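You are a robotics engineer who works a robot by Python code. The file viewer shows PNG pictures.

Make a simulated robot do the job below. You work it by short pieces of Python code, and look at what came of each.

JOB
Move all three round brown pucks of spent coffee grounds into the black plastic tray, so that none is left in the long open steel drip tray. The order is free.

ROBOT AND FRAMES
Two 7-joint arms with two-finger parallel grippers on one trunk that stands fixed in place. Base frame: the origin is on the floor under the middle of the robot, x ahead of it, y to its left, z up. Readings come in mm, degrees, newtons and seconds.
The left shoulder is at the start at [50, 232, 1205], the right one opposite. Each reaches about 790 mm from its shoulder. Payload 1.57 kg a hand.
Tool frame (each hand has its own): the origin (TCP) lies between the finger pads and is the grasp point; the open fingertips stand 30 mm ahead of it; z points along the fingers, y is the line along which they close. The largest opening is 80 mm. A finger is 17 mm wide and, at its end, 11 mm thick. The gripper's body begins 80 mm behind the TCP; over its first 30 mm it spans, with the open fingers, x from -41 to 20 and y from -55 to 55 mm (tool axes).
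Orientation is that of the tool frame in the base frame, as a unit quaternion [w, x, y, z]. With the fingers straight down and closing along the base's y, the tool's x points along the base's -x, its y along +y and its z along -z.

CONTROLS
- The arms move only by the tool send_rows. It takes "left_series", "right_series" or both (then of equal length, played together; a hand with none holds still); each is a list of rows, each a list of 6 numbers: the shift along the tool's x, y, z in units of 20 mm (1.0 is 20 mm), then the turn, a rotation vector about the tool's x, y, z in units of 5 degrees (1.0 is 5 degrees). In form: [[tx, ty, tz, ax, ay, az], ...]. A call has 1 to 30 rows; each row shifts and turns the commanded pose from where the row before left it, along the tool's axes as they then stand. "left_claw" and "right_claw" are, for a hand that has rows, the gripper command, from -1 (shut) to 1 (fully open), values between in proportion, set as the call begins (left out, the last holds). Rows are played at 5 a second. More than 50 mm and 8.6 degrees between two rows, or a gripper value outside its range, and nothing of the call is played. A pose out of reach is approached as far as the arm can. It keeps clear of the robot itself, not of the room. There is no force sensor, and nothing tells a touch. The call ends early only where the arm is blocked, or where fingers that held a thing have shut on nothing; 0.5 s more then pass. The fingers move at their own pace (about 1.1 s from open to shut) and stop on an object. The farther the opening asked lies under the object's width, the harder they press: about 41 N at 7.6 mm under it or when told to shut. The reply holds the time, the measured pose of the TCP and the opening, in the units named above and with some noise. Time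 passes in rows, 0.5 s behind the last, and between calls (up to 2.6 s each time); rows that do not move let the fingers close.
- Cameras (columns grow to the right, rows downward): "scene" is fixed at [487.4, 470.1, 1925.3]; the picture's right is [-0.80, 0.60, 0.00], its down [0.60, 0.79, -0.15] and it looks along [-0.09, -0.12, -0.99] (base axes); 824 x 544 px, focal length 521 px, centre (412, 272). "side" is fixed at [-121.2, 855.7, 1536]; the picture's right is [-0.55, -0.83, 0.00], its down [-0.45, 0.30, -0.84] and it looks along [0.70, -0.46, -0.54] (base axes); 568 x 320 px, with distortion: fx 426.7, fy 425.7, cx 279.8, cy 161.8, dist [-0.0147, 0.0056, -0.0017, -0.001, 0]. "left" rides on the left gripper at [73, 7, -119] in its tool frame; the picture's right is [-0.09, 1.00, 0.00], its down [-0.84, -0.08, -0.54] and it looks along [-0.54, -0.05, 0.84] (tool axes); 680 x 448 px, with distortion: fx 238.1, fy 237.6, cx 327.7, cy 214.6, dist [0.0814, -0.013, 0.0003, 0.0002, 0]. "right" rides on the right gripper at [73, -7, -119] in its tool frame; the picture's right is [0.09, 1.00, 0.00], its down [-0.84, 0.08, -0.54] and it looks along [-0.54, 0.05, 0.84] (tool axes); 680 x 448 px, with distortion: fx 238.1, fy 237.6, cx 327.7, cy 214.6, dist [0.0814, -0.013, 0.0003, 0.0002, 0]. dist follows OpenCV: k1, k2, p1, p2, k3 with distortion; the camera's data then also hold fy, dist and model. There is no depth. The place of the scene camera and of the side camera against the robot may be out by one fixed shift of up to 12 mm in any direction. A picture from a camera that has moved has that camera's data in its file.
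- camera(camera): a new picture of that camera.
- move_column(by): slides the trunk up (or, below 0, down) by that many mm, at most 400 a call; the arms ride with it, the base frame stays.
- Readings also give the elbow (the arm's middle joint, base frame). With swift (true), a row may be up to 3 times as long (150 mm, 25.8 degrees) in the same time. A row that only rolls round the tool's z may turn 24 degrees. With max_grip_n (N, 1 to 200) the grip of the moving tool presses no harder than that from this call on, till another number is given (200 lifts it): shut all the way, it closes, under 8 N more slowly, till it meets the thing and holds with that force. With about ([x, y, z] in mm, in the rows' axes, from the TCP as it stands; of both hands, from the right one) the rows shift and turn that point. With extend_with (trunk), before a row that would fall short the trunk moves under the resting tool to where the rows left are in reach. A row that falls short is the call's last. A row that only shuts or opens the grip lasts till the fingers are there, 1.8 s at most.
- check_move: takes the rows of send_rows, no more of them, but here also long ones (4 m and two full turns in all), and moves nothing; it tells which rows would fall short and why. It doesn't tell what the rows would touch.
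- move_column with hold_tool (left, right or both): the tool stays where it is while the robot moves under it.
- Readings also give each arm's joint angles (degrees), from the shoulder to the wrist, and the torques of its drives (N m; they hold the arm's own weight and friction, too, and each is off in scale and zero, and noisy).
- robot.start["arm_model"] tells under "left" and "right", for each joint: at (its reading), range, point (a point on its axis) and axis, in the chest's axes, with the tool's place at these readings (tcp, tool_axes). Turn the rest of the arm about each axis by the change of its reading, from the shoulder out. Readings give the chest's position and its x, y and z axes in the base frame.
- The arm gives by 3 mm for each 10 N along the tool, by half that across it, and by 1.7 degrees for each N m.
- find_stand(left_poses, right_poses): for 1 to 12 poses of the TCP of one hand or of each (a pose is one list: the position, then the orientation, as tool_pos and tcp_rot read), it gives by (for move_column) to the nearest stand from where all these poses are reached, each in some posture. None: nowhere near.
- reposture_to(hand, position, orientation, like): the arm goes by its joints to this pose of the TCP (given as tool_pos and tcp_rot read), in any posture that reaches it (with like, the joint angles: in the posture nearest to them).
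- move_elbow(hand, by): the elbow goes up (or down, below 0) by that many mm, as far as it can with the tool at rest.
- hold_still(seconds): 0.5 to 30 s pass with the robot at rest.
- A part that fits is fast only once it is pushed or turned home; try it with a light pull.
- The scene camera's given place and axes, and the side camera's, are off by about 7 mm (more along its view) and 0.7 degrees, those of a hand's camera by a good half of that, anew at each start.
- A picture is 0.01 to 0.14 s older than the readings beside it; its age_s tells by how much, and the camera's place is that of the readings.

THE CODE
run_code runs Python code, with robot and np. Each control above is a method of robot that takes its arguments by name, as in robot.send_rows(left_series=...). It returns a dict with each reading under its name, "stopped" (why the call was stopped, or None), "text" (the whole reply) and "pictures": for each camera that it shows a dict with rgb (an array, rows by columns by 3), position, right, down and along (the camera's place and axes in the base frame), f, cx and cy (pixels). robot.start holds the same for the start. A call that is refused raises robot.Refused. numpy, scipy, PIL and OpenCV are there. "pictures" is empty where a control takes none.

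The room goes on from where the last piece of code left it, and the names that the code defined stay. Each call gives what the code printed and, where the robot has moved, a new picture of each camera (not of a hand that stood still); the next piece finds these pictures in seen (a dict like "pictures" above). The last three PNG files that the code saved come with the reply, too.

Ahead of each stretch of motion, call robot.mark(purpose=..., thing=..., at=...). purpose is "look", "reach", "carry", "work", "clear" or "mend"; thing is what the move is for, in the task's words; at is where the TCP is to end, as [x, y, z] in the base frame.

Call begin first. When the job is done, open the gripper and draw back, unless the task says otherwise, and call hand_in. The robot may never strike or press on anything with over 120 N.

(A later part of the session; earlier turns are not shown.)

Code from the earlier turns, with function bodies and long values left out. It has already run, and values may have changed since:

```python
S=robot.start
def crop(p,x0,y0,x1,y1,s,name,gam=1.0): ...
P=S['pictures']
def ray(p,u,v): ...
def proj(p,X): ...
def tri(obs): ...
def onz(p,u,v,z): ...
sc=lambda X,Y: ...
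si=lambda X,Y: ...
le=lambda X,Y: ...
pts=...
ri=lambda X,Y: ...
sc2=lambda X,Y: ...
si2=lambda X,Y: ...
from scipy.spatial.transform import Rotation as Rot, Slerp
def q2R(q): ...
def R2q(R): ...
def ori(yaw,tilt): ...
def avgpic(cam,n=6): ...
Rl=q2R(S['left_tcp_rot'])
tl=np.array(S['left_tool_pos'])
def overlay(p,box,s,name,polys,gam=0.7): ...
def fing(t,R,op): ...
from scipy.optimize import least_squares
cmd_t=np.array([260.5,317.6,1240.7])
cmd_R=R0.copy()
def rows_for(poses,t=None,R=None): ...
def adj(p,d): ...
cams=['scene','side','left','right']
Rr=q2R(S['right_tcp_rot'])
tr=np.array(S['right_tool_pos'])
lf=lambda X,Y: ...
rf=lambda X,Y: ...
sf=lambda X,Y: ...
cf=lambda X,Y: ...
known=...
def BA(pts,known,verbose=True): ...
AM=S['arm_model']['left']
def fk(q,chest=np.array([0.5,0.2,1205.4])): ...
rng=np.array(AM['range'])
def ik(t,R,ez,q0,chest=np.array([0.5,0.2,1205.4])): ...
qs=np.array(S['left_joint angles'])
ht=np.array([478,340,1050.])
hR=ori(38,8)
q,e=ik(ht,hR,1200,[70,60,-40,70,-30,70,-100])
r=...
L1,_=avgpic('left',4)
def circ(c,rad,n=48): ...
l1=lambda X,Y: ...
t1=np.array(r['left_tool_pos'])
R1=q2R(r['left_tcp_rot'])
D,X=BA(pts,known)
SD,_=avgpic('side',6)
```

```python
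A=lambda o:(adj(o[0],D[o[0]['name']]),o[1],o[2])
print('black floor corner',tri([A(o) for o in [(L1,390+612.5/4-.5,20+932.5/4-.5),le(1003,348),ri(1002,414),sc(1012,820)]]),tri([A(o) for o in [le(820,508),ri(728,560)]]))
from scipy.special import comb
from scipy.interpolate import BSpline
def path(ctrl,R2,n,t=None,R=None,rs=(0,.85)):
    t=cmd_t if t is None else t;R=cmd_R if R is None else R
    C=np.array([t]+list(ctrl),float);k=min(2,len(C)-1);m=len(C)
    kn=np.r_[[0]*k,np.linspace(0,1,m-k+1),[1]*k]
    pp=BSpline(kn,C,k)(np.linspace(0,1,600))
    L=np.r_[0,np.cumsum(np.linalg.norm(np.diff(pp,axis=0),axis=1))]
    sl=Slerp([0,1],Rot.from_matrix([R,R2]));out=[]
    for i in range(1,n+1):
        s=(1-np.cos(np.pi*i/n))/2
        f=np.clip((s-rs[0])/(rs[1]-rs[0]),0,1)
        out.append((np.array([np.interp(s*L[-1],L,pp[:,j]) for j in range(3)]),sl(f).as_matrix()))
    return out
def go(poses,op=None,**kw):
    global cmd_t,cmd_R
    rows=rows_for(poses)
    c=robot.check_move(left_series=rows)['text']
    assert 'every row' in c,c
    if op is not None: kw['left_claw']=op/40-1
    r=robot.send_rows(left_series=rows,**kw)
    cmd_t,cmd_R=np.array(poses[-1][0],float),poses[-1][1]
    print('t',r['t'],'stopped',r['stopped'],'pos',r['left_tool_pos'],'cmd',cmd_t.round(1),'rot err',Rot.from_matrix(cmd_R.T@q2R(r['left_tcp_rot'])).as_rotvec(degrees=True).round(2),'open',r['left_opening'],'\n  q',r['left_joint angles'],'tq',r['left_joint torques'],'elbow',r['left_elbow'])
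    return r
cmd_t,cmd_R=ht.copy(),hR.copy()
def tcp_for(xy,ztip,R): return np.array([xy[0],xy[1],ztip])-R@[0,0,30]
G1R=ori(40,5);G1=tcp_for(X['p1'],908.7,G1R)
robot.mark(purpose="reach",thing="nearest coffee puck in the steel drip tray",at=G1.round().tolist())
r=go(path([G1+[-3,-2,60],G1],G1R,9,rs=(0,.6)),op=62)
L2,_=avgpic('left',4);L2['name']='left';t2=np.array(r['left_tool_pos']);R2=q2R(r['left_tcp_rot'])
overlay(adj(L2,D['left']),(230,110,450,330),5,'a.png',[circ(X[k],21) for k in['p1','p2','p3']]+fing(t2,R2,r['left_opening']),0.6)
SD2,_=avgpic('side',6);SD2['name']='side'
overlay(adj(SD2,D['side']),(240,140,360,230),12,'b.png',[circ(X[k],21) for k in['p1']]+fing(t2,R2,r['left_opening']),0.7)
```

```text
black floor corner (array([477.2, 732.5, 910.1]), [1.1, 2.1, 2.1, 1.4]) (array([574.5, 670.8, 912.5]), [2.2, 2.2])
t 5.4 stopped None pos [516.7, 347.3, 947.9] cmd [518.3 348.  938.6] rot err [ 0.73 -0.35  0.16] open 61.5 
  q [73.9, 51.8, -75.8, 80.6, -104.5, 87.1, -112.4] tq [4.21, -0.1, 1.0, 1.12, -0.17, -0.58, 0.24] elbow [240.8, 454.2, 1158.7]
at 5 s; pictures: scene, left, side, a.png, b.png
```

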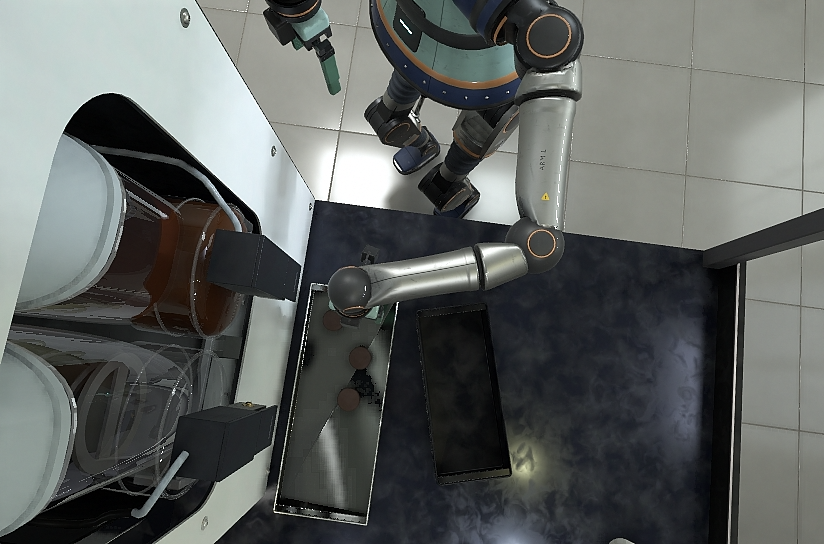

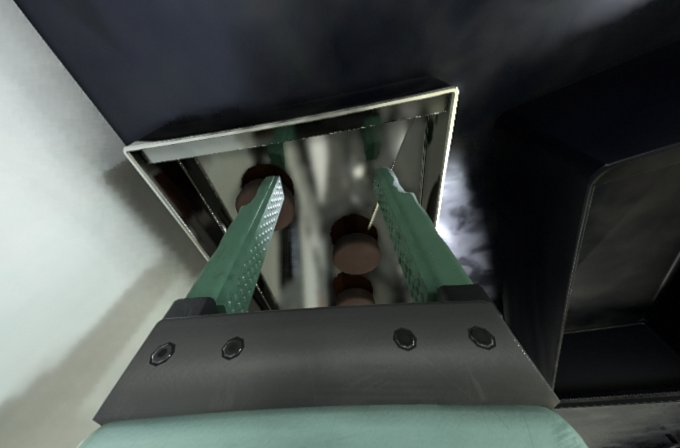

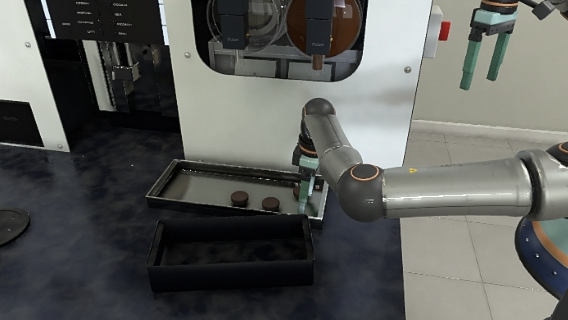

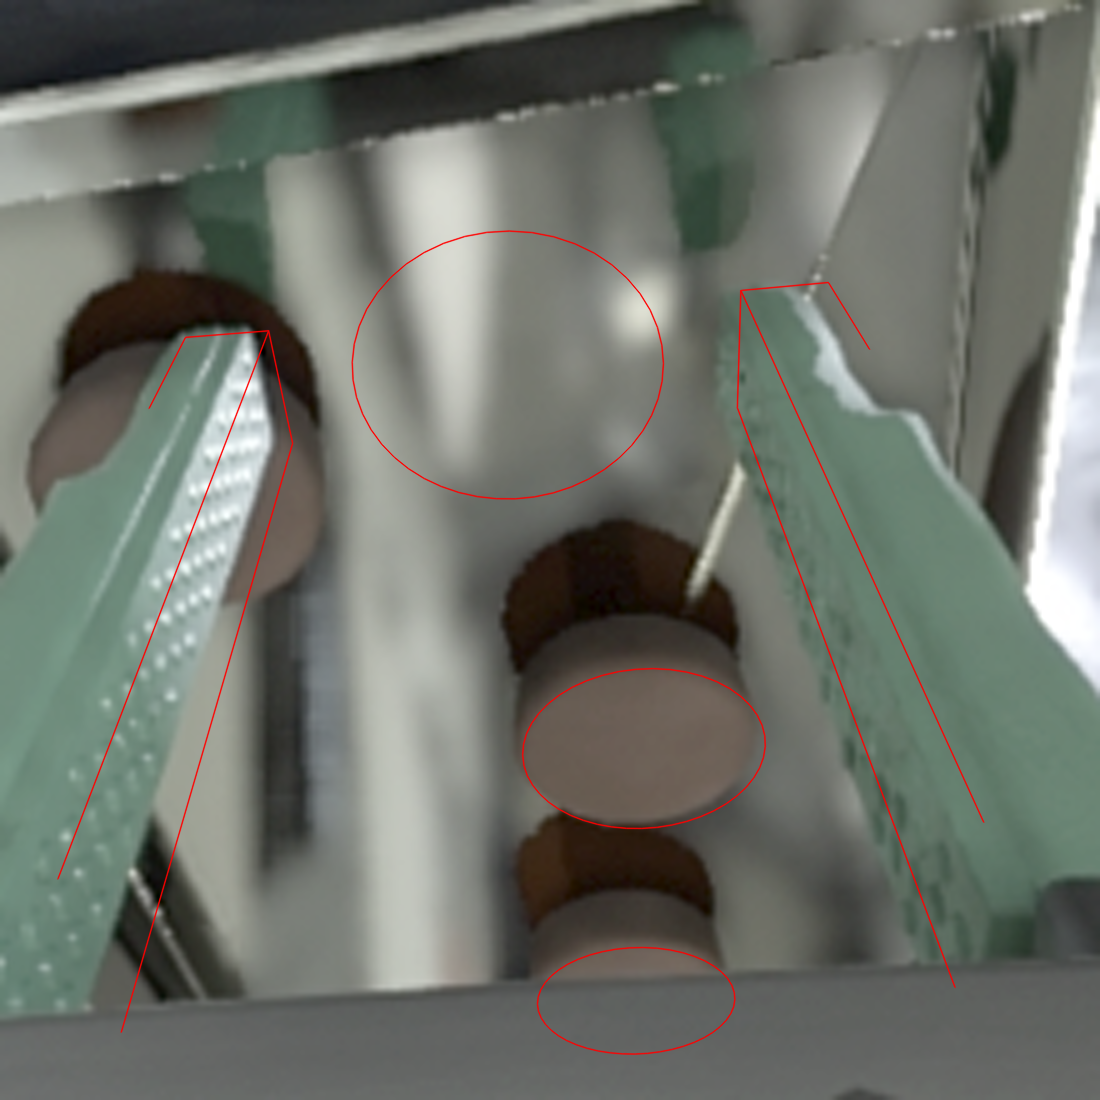

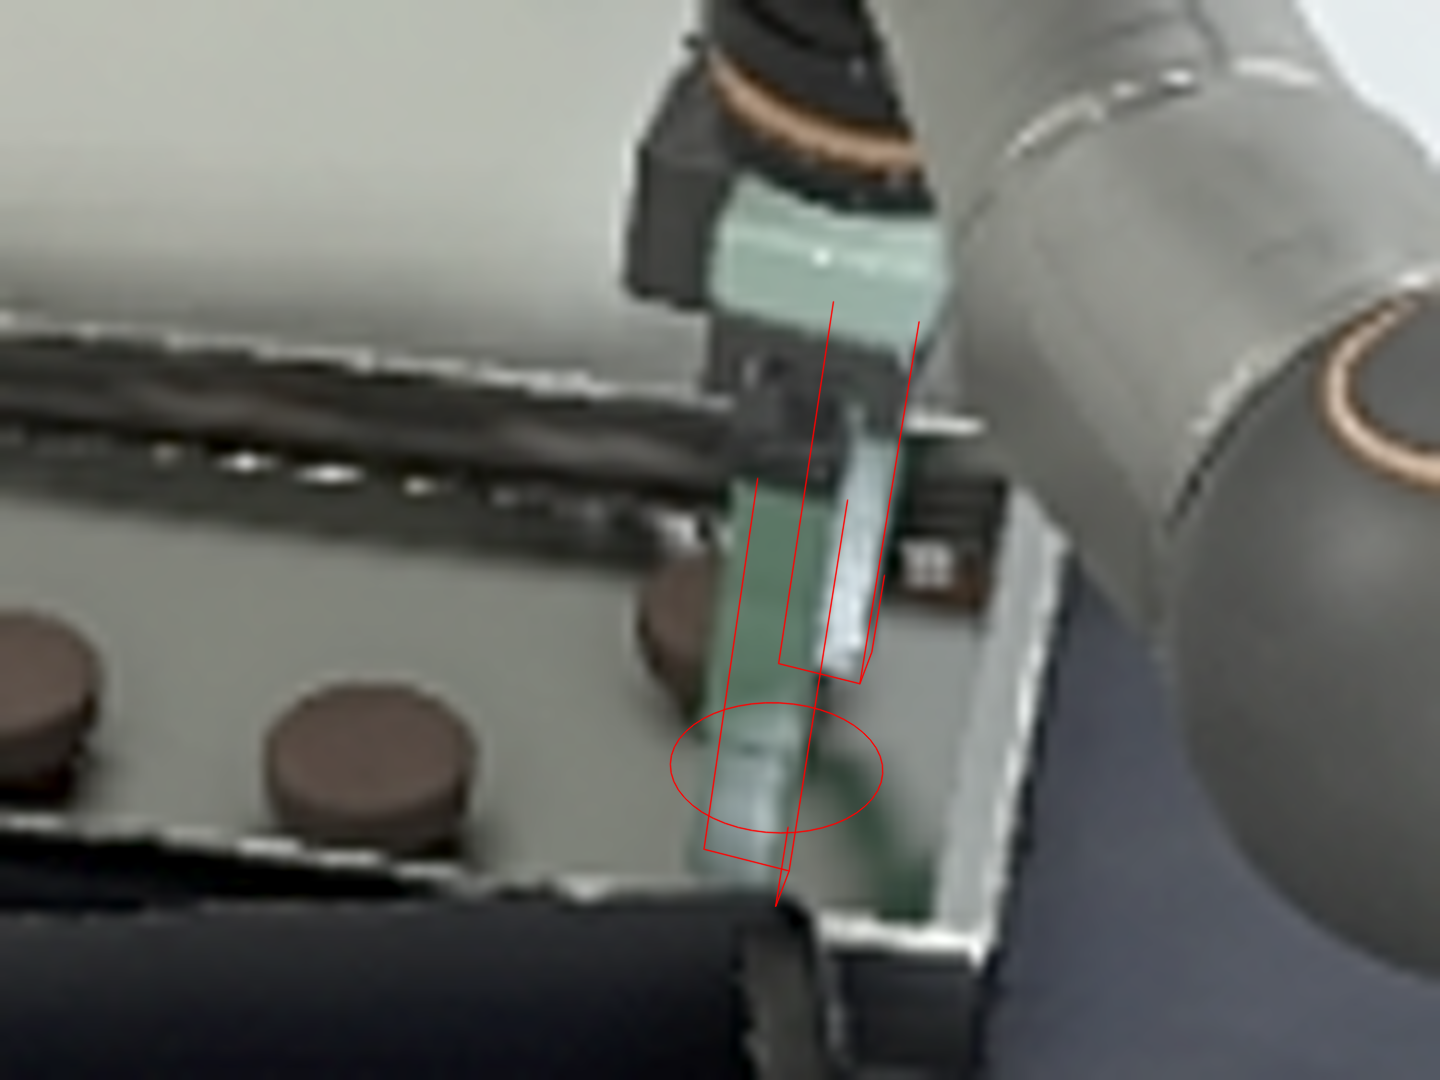

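```python
a=onz(adj(L2,D['left']),230+176.5/5-.5,110+492.5/5-.5,917.3);b=onz(adj(seen['scene'],D['scene']),333,320,917.3)
print(a,b)
p1n=(a+b)/2
H=tcp_for(p1n,940,G1R)
robot.mark(purpose="mend",thing="nearest coffee puck, which shifted in the drip tray",at=tcp_for(p1n,908.7,G1R).round().tolist())
r=go(path([cmd_t+[0,0,32],H],G1R,7))
L3,_=avgpic('left',4);L3['name']='left';t3=np.array(r['left_tool_pos']);R3=q2R(r['left_tcp_rot'])
rim=np.array([X[k] for k in['st_nl','st_nr','st_fr','st_fl','st_nl']])
overlay(adj(L3,D['left']),(150,70,520,330),4,'a.png',[circ(c,21) for c in[p1n,X['p2'],X['p3']]]+fing(t3,R3,r['left_opening'])+[rim],0.6)
SC3,_=avgpic('scene',4);SC3['name']='scene'
overlay(adj(SC3,D['scene']),(260,250,530,540),4,'b.png',[circ(c,21) for c in[p1n,X['p2'],X['p3']]]+[rim],0.6)
```

```text
[563.90622781 321.41096202 917.3       ] [567.90947079 323.7963175  917.3       ]
t 7.2 stopped None pos [564.0, 321.0, 969.6] cmd [563.9 320.9 969.9] rot err [-0.15  0.06  0.09] open 61.7 
  q [79.0, 40.4, -76.0, 66.0, -104.9, 90.7, -115.8] tq [12.54, 0.92, 4.14, 1.43, -0.17, -0.02, 0.04] elbow [281.2, 410.7, 1166.8]
at 7 s; pictures: scene, left, side, a.png, b.png
```

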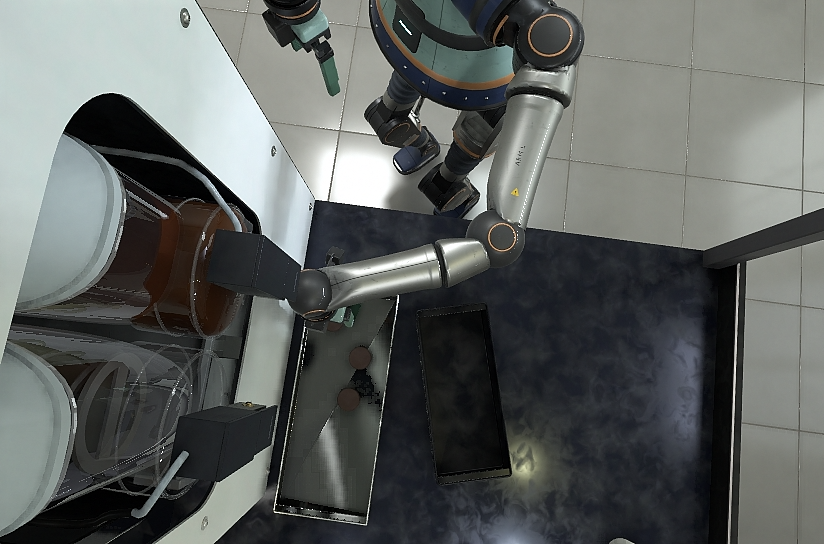

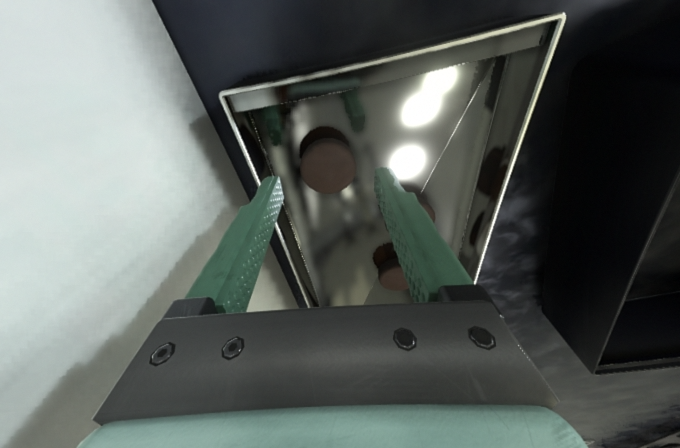

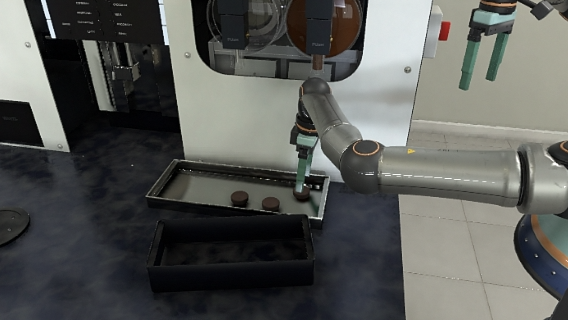

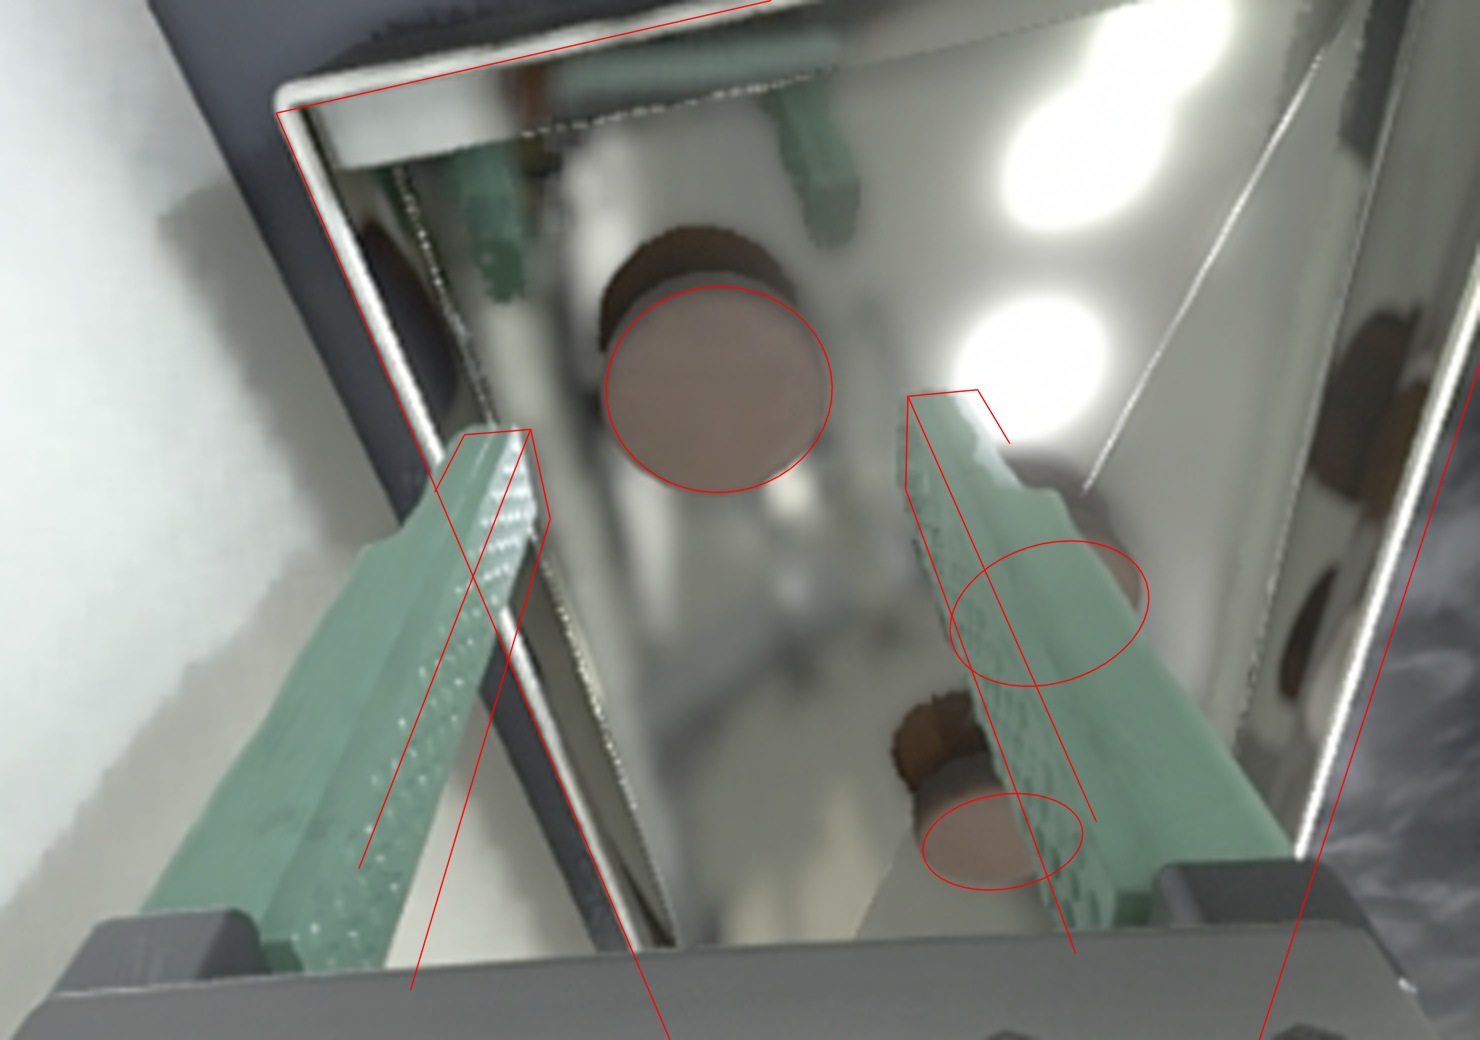

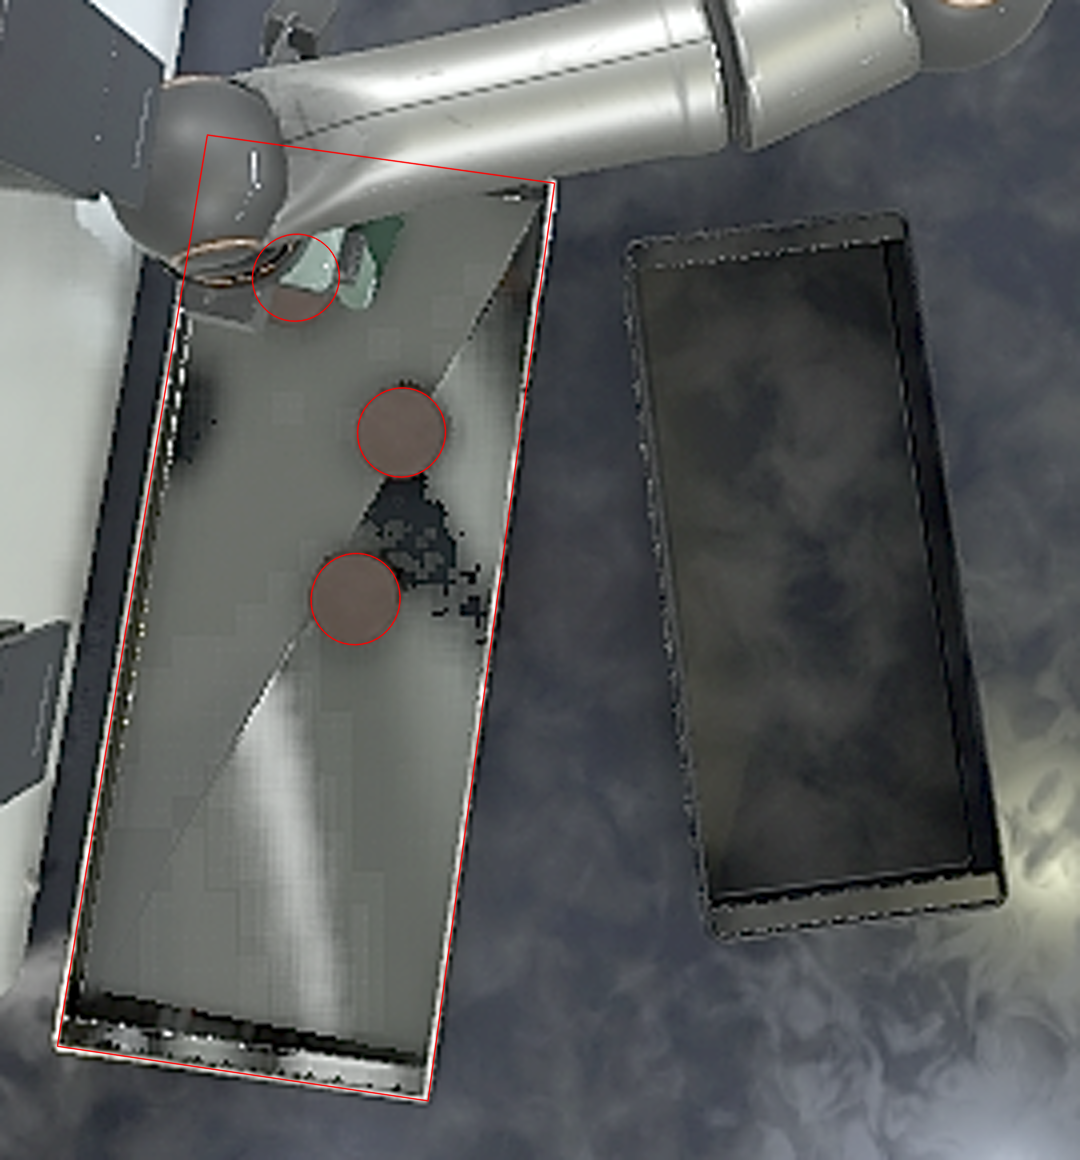

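```python
p1n=onz(adj(L3,D['left']),150+714.5/4-.5,70+388.5/4-.5,917.3);print(p1n)
G1=tcp_for(p1n,908.7,G1R)+G1R@[0,1,0]
robot.mark(purpose="reach",thing="nearest coffee puck in the steel drip tray",at=G1.round().tolist())
r=go(path([G1],G1R,4))
if abs(r['left_tool_pos'][2]-G1[2])<2.5:
    r=go([(G1,G1R)],op=0,max_grip_n=8)
def look(r,cs,name='a.png',box=(200,90,480,320),s=5):
    L,_=avgpic('left',3);L['name']='left'
    overlay(adj(L,D['left']),box,s,name,[circ(c,21) for c in cs],0.6);return L
L4=look(r,[p1n])
```

```text
[564.86944241 320.81845892 917.3       ]
t 8.4 stopped None pos [561.6, 319.5, 939.0] cmd [562.2 319.9 938.6] rot err [-0.15  0.06  0.09] open 61.7 
  q [75.9, 40.5, -76.8, 66.3, -105.9, 87.2, -115.2] tq [11.79, 0.79, 4.08, 1.68, -0.1, -0.06, 0.0] elbow [281.3, 406.5, 1154.2]
t 9.9 stopped None pos [561.7, 319.4, 938.9] cmd [562.2 319.9 938.6] rot err [-0.15  0.06  0.09] open 42.4 
  q [75.8, 40.5, -76.8, 66.3, -105.9, 87.2, -115.3] tq [12.05, 1.41, 4.07, 1.72, -0.12, 0.02, 0.08] elbow [281.3, 406.5, 1154.2]
at 10 s; pictures: scene, left, side, a.png
```

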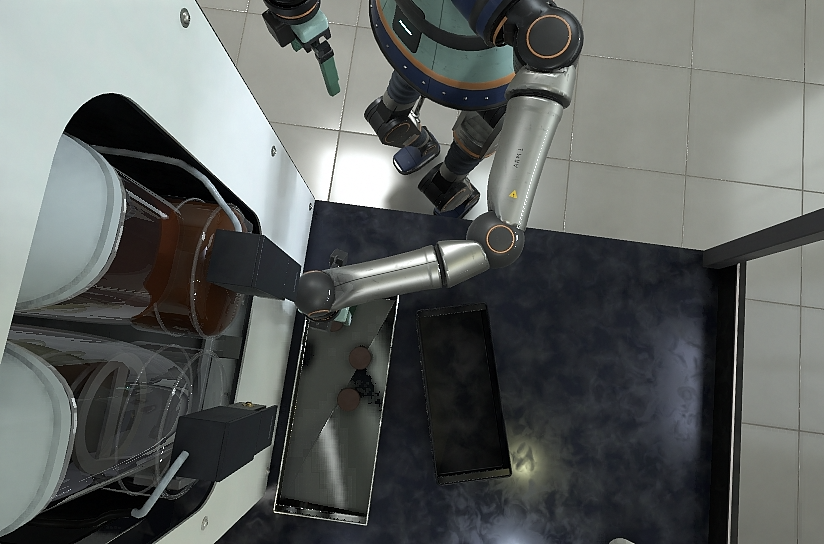

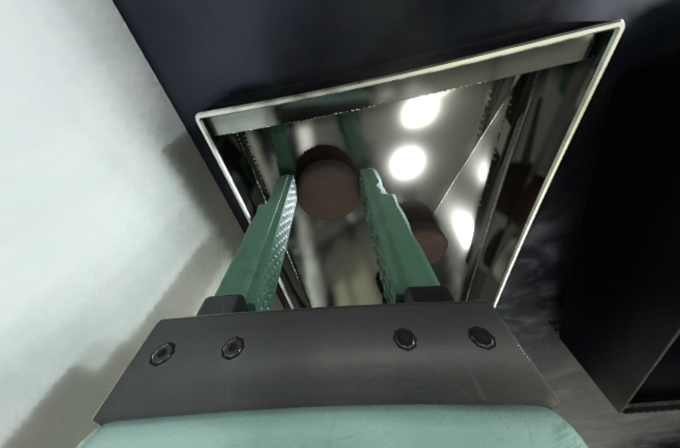

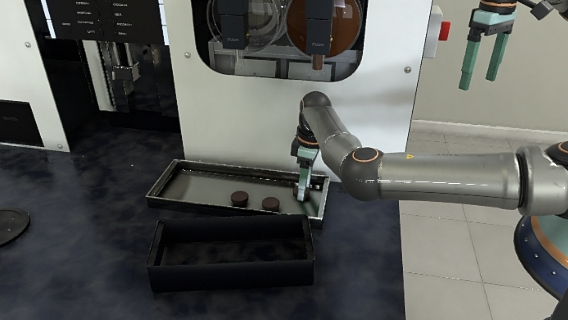

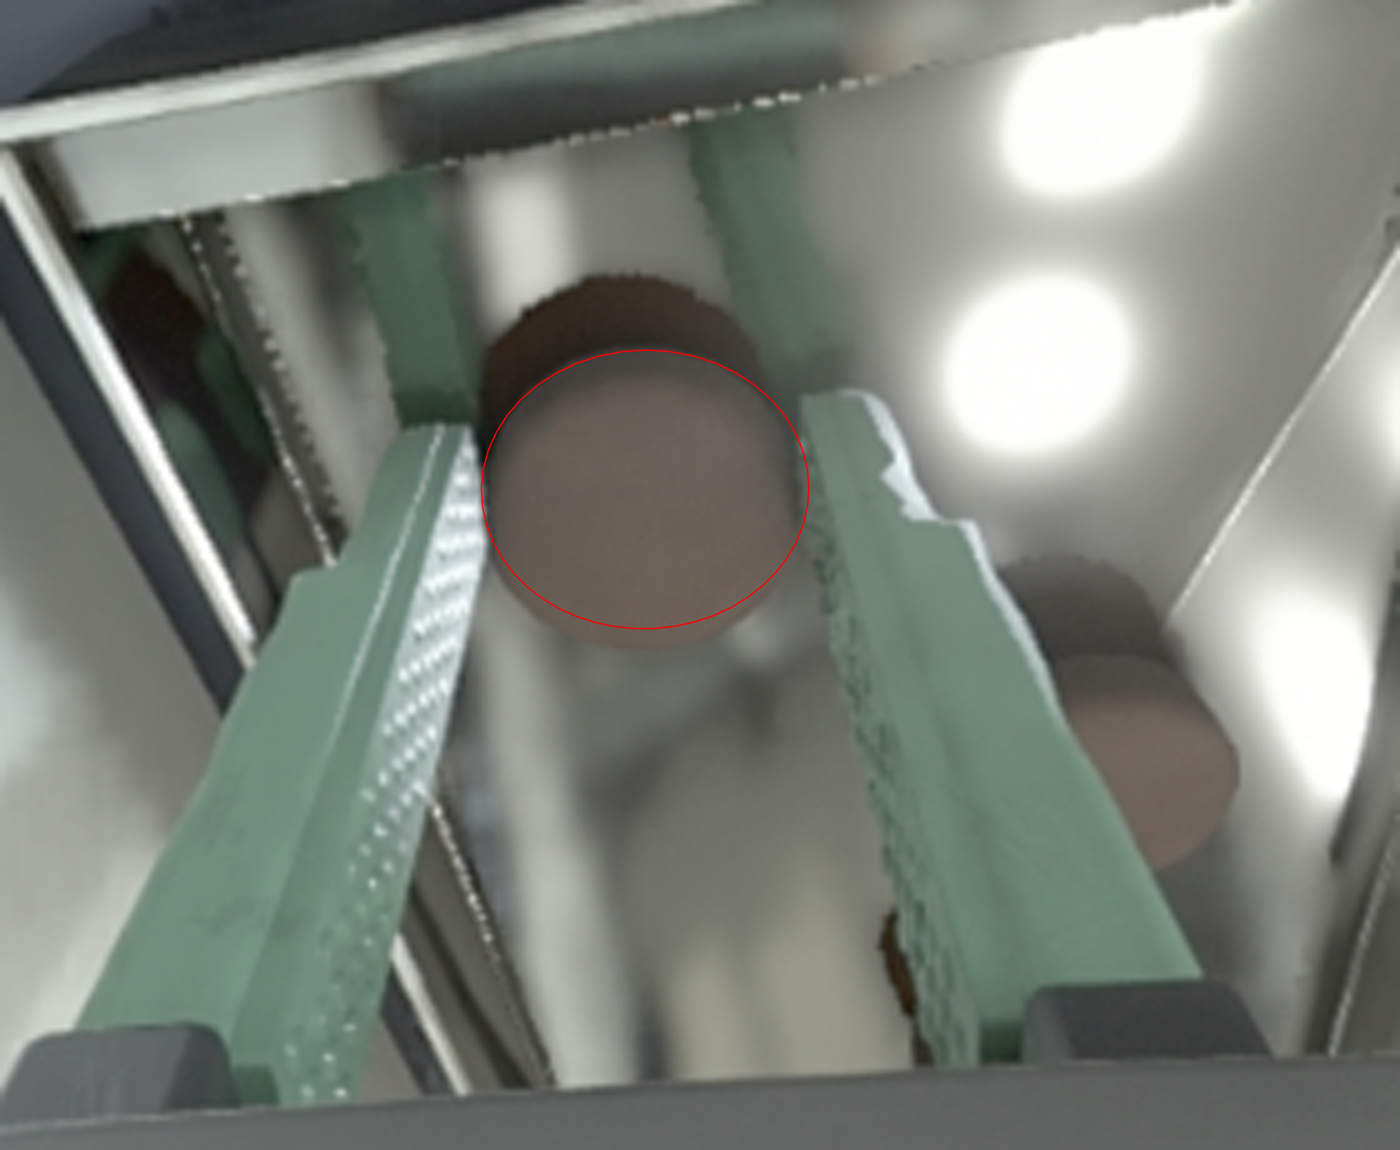

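```python
nv=np.array([-1,1,0])/2**.5;uv_=np.array([1,1,0])/2**.5;Z=np.array([0,0,1.])
bn=(X['b_nl']+X['b_nr'])/2;bf=(X['b_fl']+X['b_fr'])/2;bd=(bf-bn)*[1,1,0];bd/=np.linalg.norm(bd)
spot=lambda s:bn+bd*s
P1R=ori(55,5);PL1=tcp_for(spot(82),908.7+3,P1R)
robot.mark(purpose="carry",thing="first coffee puck, into the black plastic tray",at=PL1.round().tolist())
ps=path([G1+Z*30+nv*3,G1+nv*70+Z*75,G1+nv*125+Z*105,PL1+Z*102-nv*25,PL1+Z*78],P1R,13,rs=(.2,.9))
print([(int((p[0]-X['corner'])@nv),int(p[0][2]-G1[2])) for p in ps])
r=go(ps)
brim=np.array([X[k] for k in['b_nl','b_nr','b_fr','b_fl','b_nl']])
L5,_=avgpic('left',6);L5['name']='left'
overlay(adj(L5,D['left']),(100,20,580,330),3,'a.png',[brim],0.45)
```

```text
[(78, 4), (81, 16), (91, 33), (111, 50), (137, 67), (166, 85), (198, 99), (231, 104), (260, 104), (285, 99), (303, 91), (313, 83), (316, 81)]
t 13.0 stopped None pos [416.8, 512.8, 1019.1] cmd [ 417.1  512.6 1019.6] rot err [-0.28  0.07 -0.07] open 42.4 
  q [76.9, 78.9, -70.7, 87.7, -97.2, 94.3, -117.2] tq [6.69, 3.29, 4.73, 1.21, -0.13, -0.06, 0.07] elbow [123.7, 514.7, 1198.2]
at 13 s; pictures: scene, left, side, a.png
```

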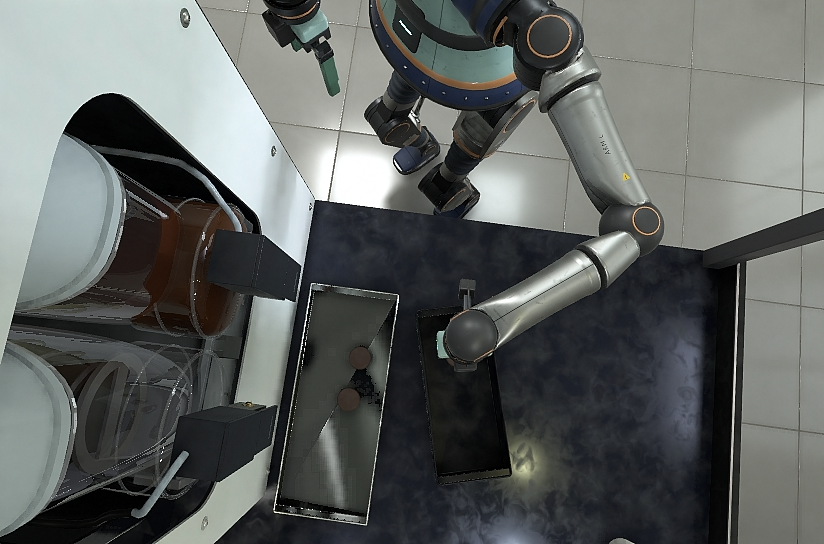

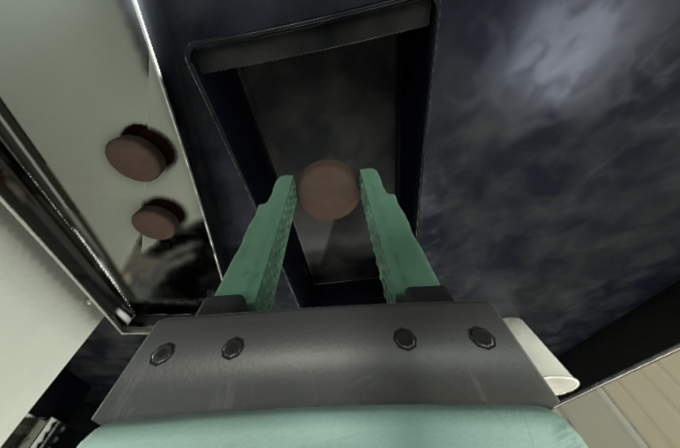

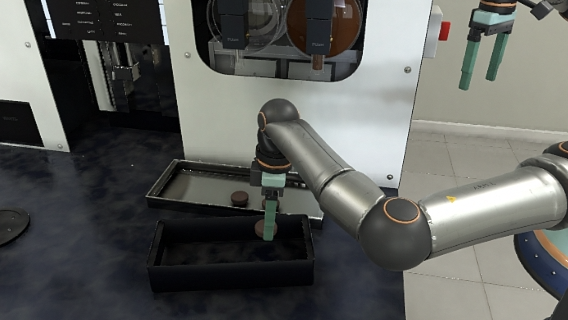

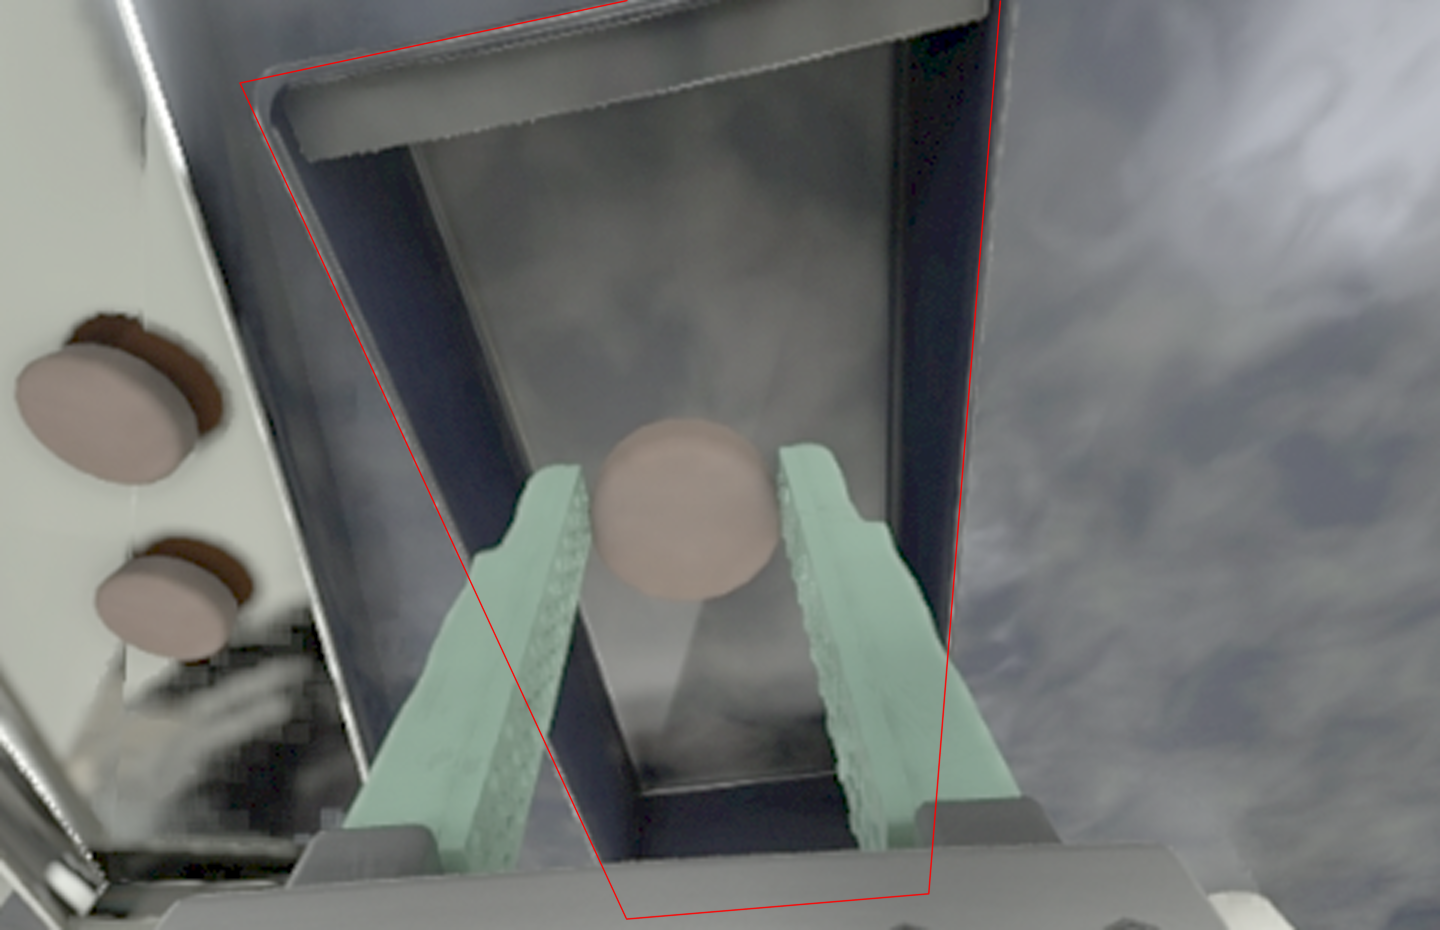

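```python
l5=lambda X,Y:(L5,100+(X+.5)/3-.5,20+(Y+.5)/3-.5)
print(tri([A(o) for o in [le(820,508),l5(643,795),sc(757,852)]]))
print('p2,p3 now',onz(*A(l5(101,419)),917.5),onz(*A(l5(162,615)),917.5))
PL1=tcp_for(spot(82),908.7+1.5,P1R)
robot.mark(purpose="carry",thing="first coffee puck, into the black plastic tray",at=PL1.round().tolist())
r=go(path([PL1],P1R,7))
L6,_=avgpic('left',6);L6['name']='left'
crop(L6,230,100,430,260,6,'a.png',0.4)
SD6,_=avgpic('side',6);crop(SD6,220,210,330,300,10,'b.png',0.5)
```

```text
(array([578.8, 672.5, 911.3]), [1.0, 0.2, 0.8])
p2,p3 now [565.65487494 414.2848602  917.5       ] [629.54268597 463.1095263  917.5       ]
t 14.7 stopped None pos [418.1, 512.6, 941.5] cmd [417.1 512.6 940.1] rot err [-0.28  0.07 -0.07] open 42.4 
  q [67.8, 78.2, -74.6, 86.5, -98.6, 81.3, -116.4] tq [6.32, 5.57, 4.61, 1.2, -0.13, -0.04, 0.05] elbow [125.4, 513.9, 1181.8]
at 15 s; pictures: scene, left, side, a.png, b.png
```

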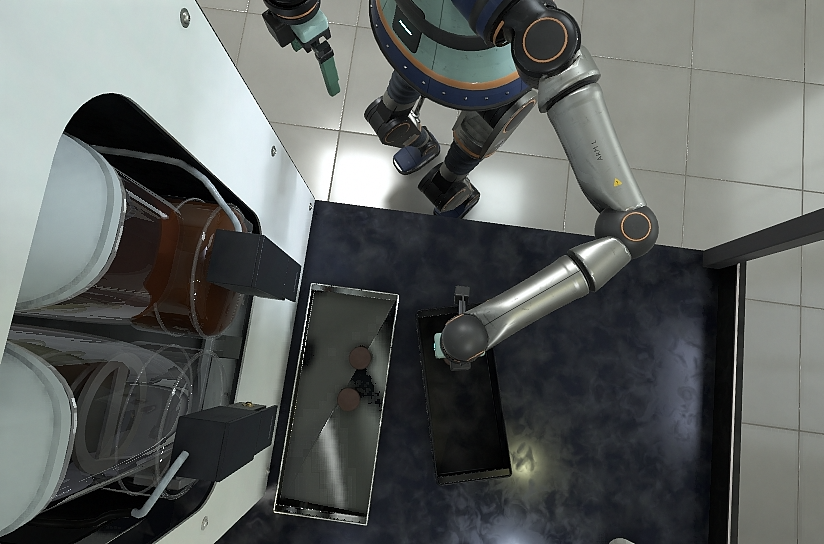

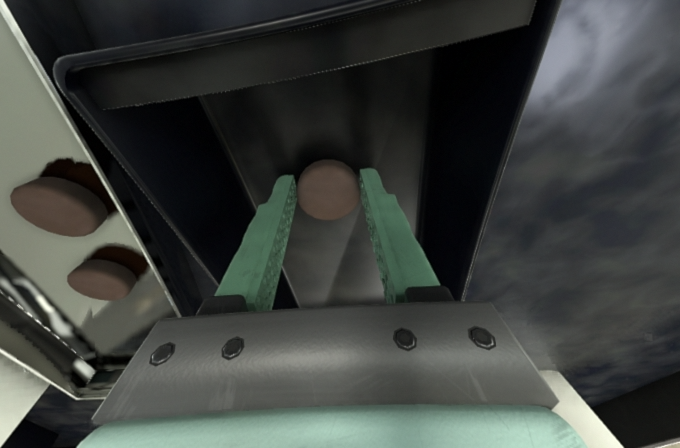

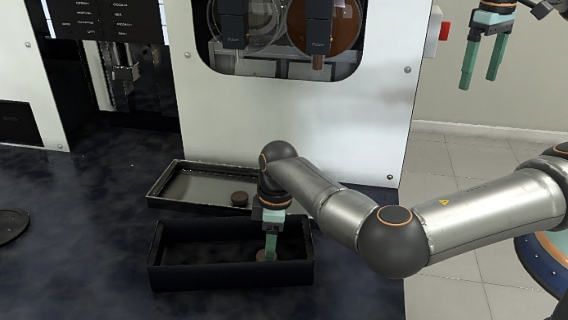

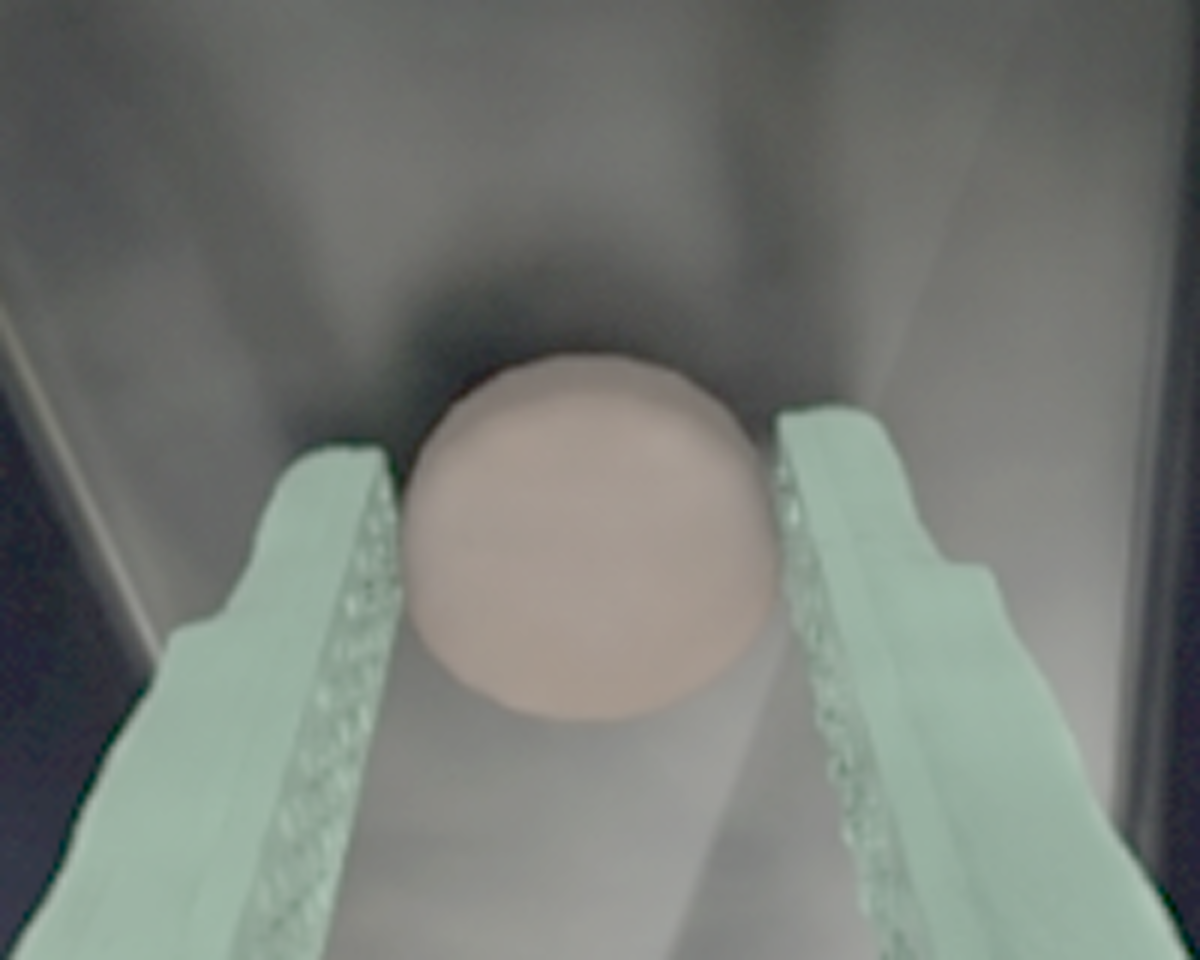

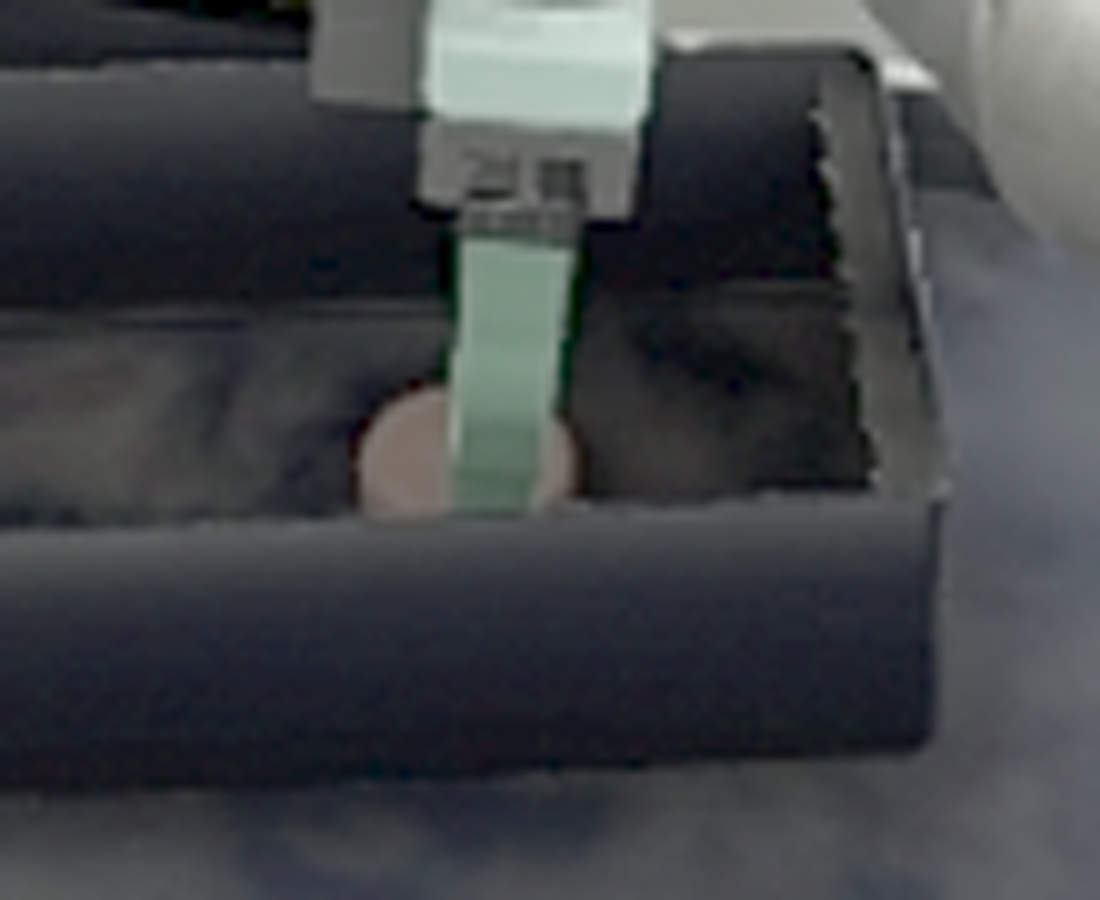

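```python
robot.mark(purpose="clear",thing="first coffee puck, in the black plastic tray",at=PL1.round().tolist())
r=go([(PL1,P1R)],op=58)
L7,_=avgpic('left',6);L7['name']='left'
crop(L7,230,100,430,260,6,'b.png',0.4)
p2=np.array([568,413.5,917.4]);G2R=ori(38,10);G2=tcp_for(p2,909.2,G2R)
robot.mark(purpose="reach",thing="second coffee puck in the steel drip tray",at=G2.round().tolist())
ps=path([PL1+Z*80,PL1+Z*112+(G2-PL1)*.25,G2+Z*105+(PL1-G2)*.08,G2+Z*42],G2R,14,rs=(.2,.9))
print([p[0].round().tolist() for p in ps])
print(robot.check_move(left_series=rows_for(ps+[(G2,G2R)]))['text'])
r=go(ps)
L8=look(r,[p2,X['p3']])
```

```text
t 15.3 stopped None pos [418.0, 512.8, 941.3] cmd [417.1 512.6 940.1] rot err [-0.28  0.07 -0.07] open 58.4 
  q [67.7, 78.2, -74.6, 86.5, -98.6, 81.3, -116.4] tq [6.67, 4.45, 4.61, 0.82, -0.11, 0.04, 0.07] elbow [125.4, 513.9, 1181.8]
[[417.0, 513.0, 944.0], [417.0, 512.0, 955.0], [418.0, 512.0, 972.0], [420.0, 510.0, 995.0], [427.0, 506.0, 1022.0], [445.0, 493.0, 1042.0], [471.0, 475.0, 1048.0], [498.0, 456.0, 1048.0], [523.0, 439.0, 1043.0], [543.0, 425.0, 1029.0], [555.0, 417.0, 1011.0], [561.0, 413.0, 995.0], [563.0, 411.0, 984.0], [564.0, 410.0, 981.0]]
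every row is in reach
t 18.6 stopped None pos [563.7, 410.1, 979.6] cmd [563.9 410.3 980.7] rot err [-0.21 -0.02 -0.2 ] open 58.4 
  q [79.5, 48.9, -75.4, 65.0, -107.1, 87.1, -126.9] tq [11.05, 1.0, 4.1, 1.33, -0.17, -0.07, 0.02] elbow [253.5, 443.1, 1172.1]
at 19 s; pictures: scene, left, side, b.png, a.png
```

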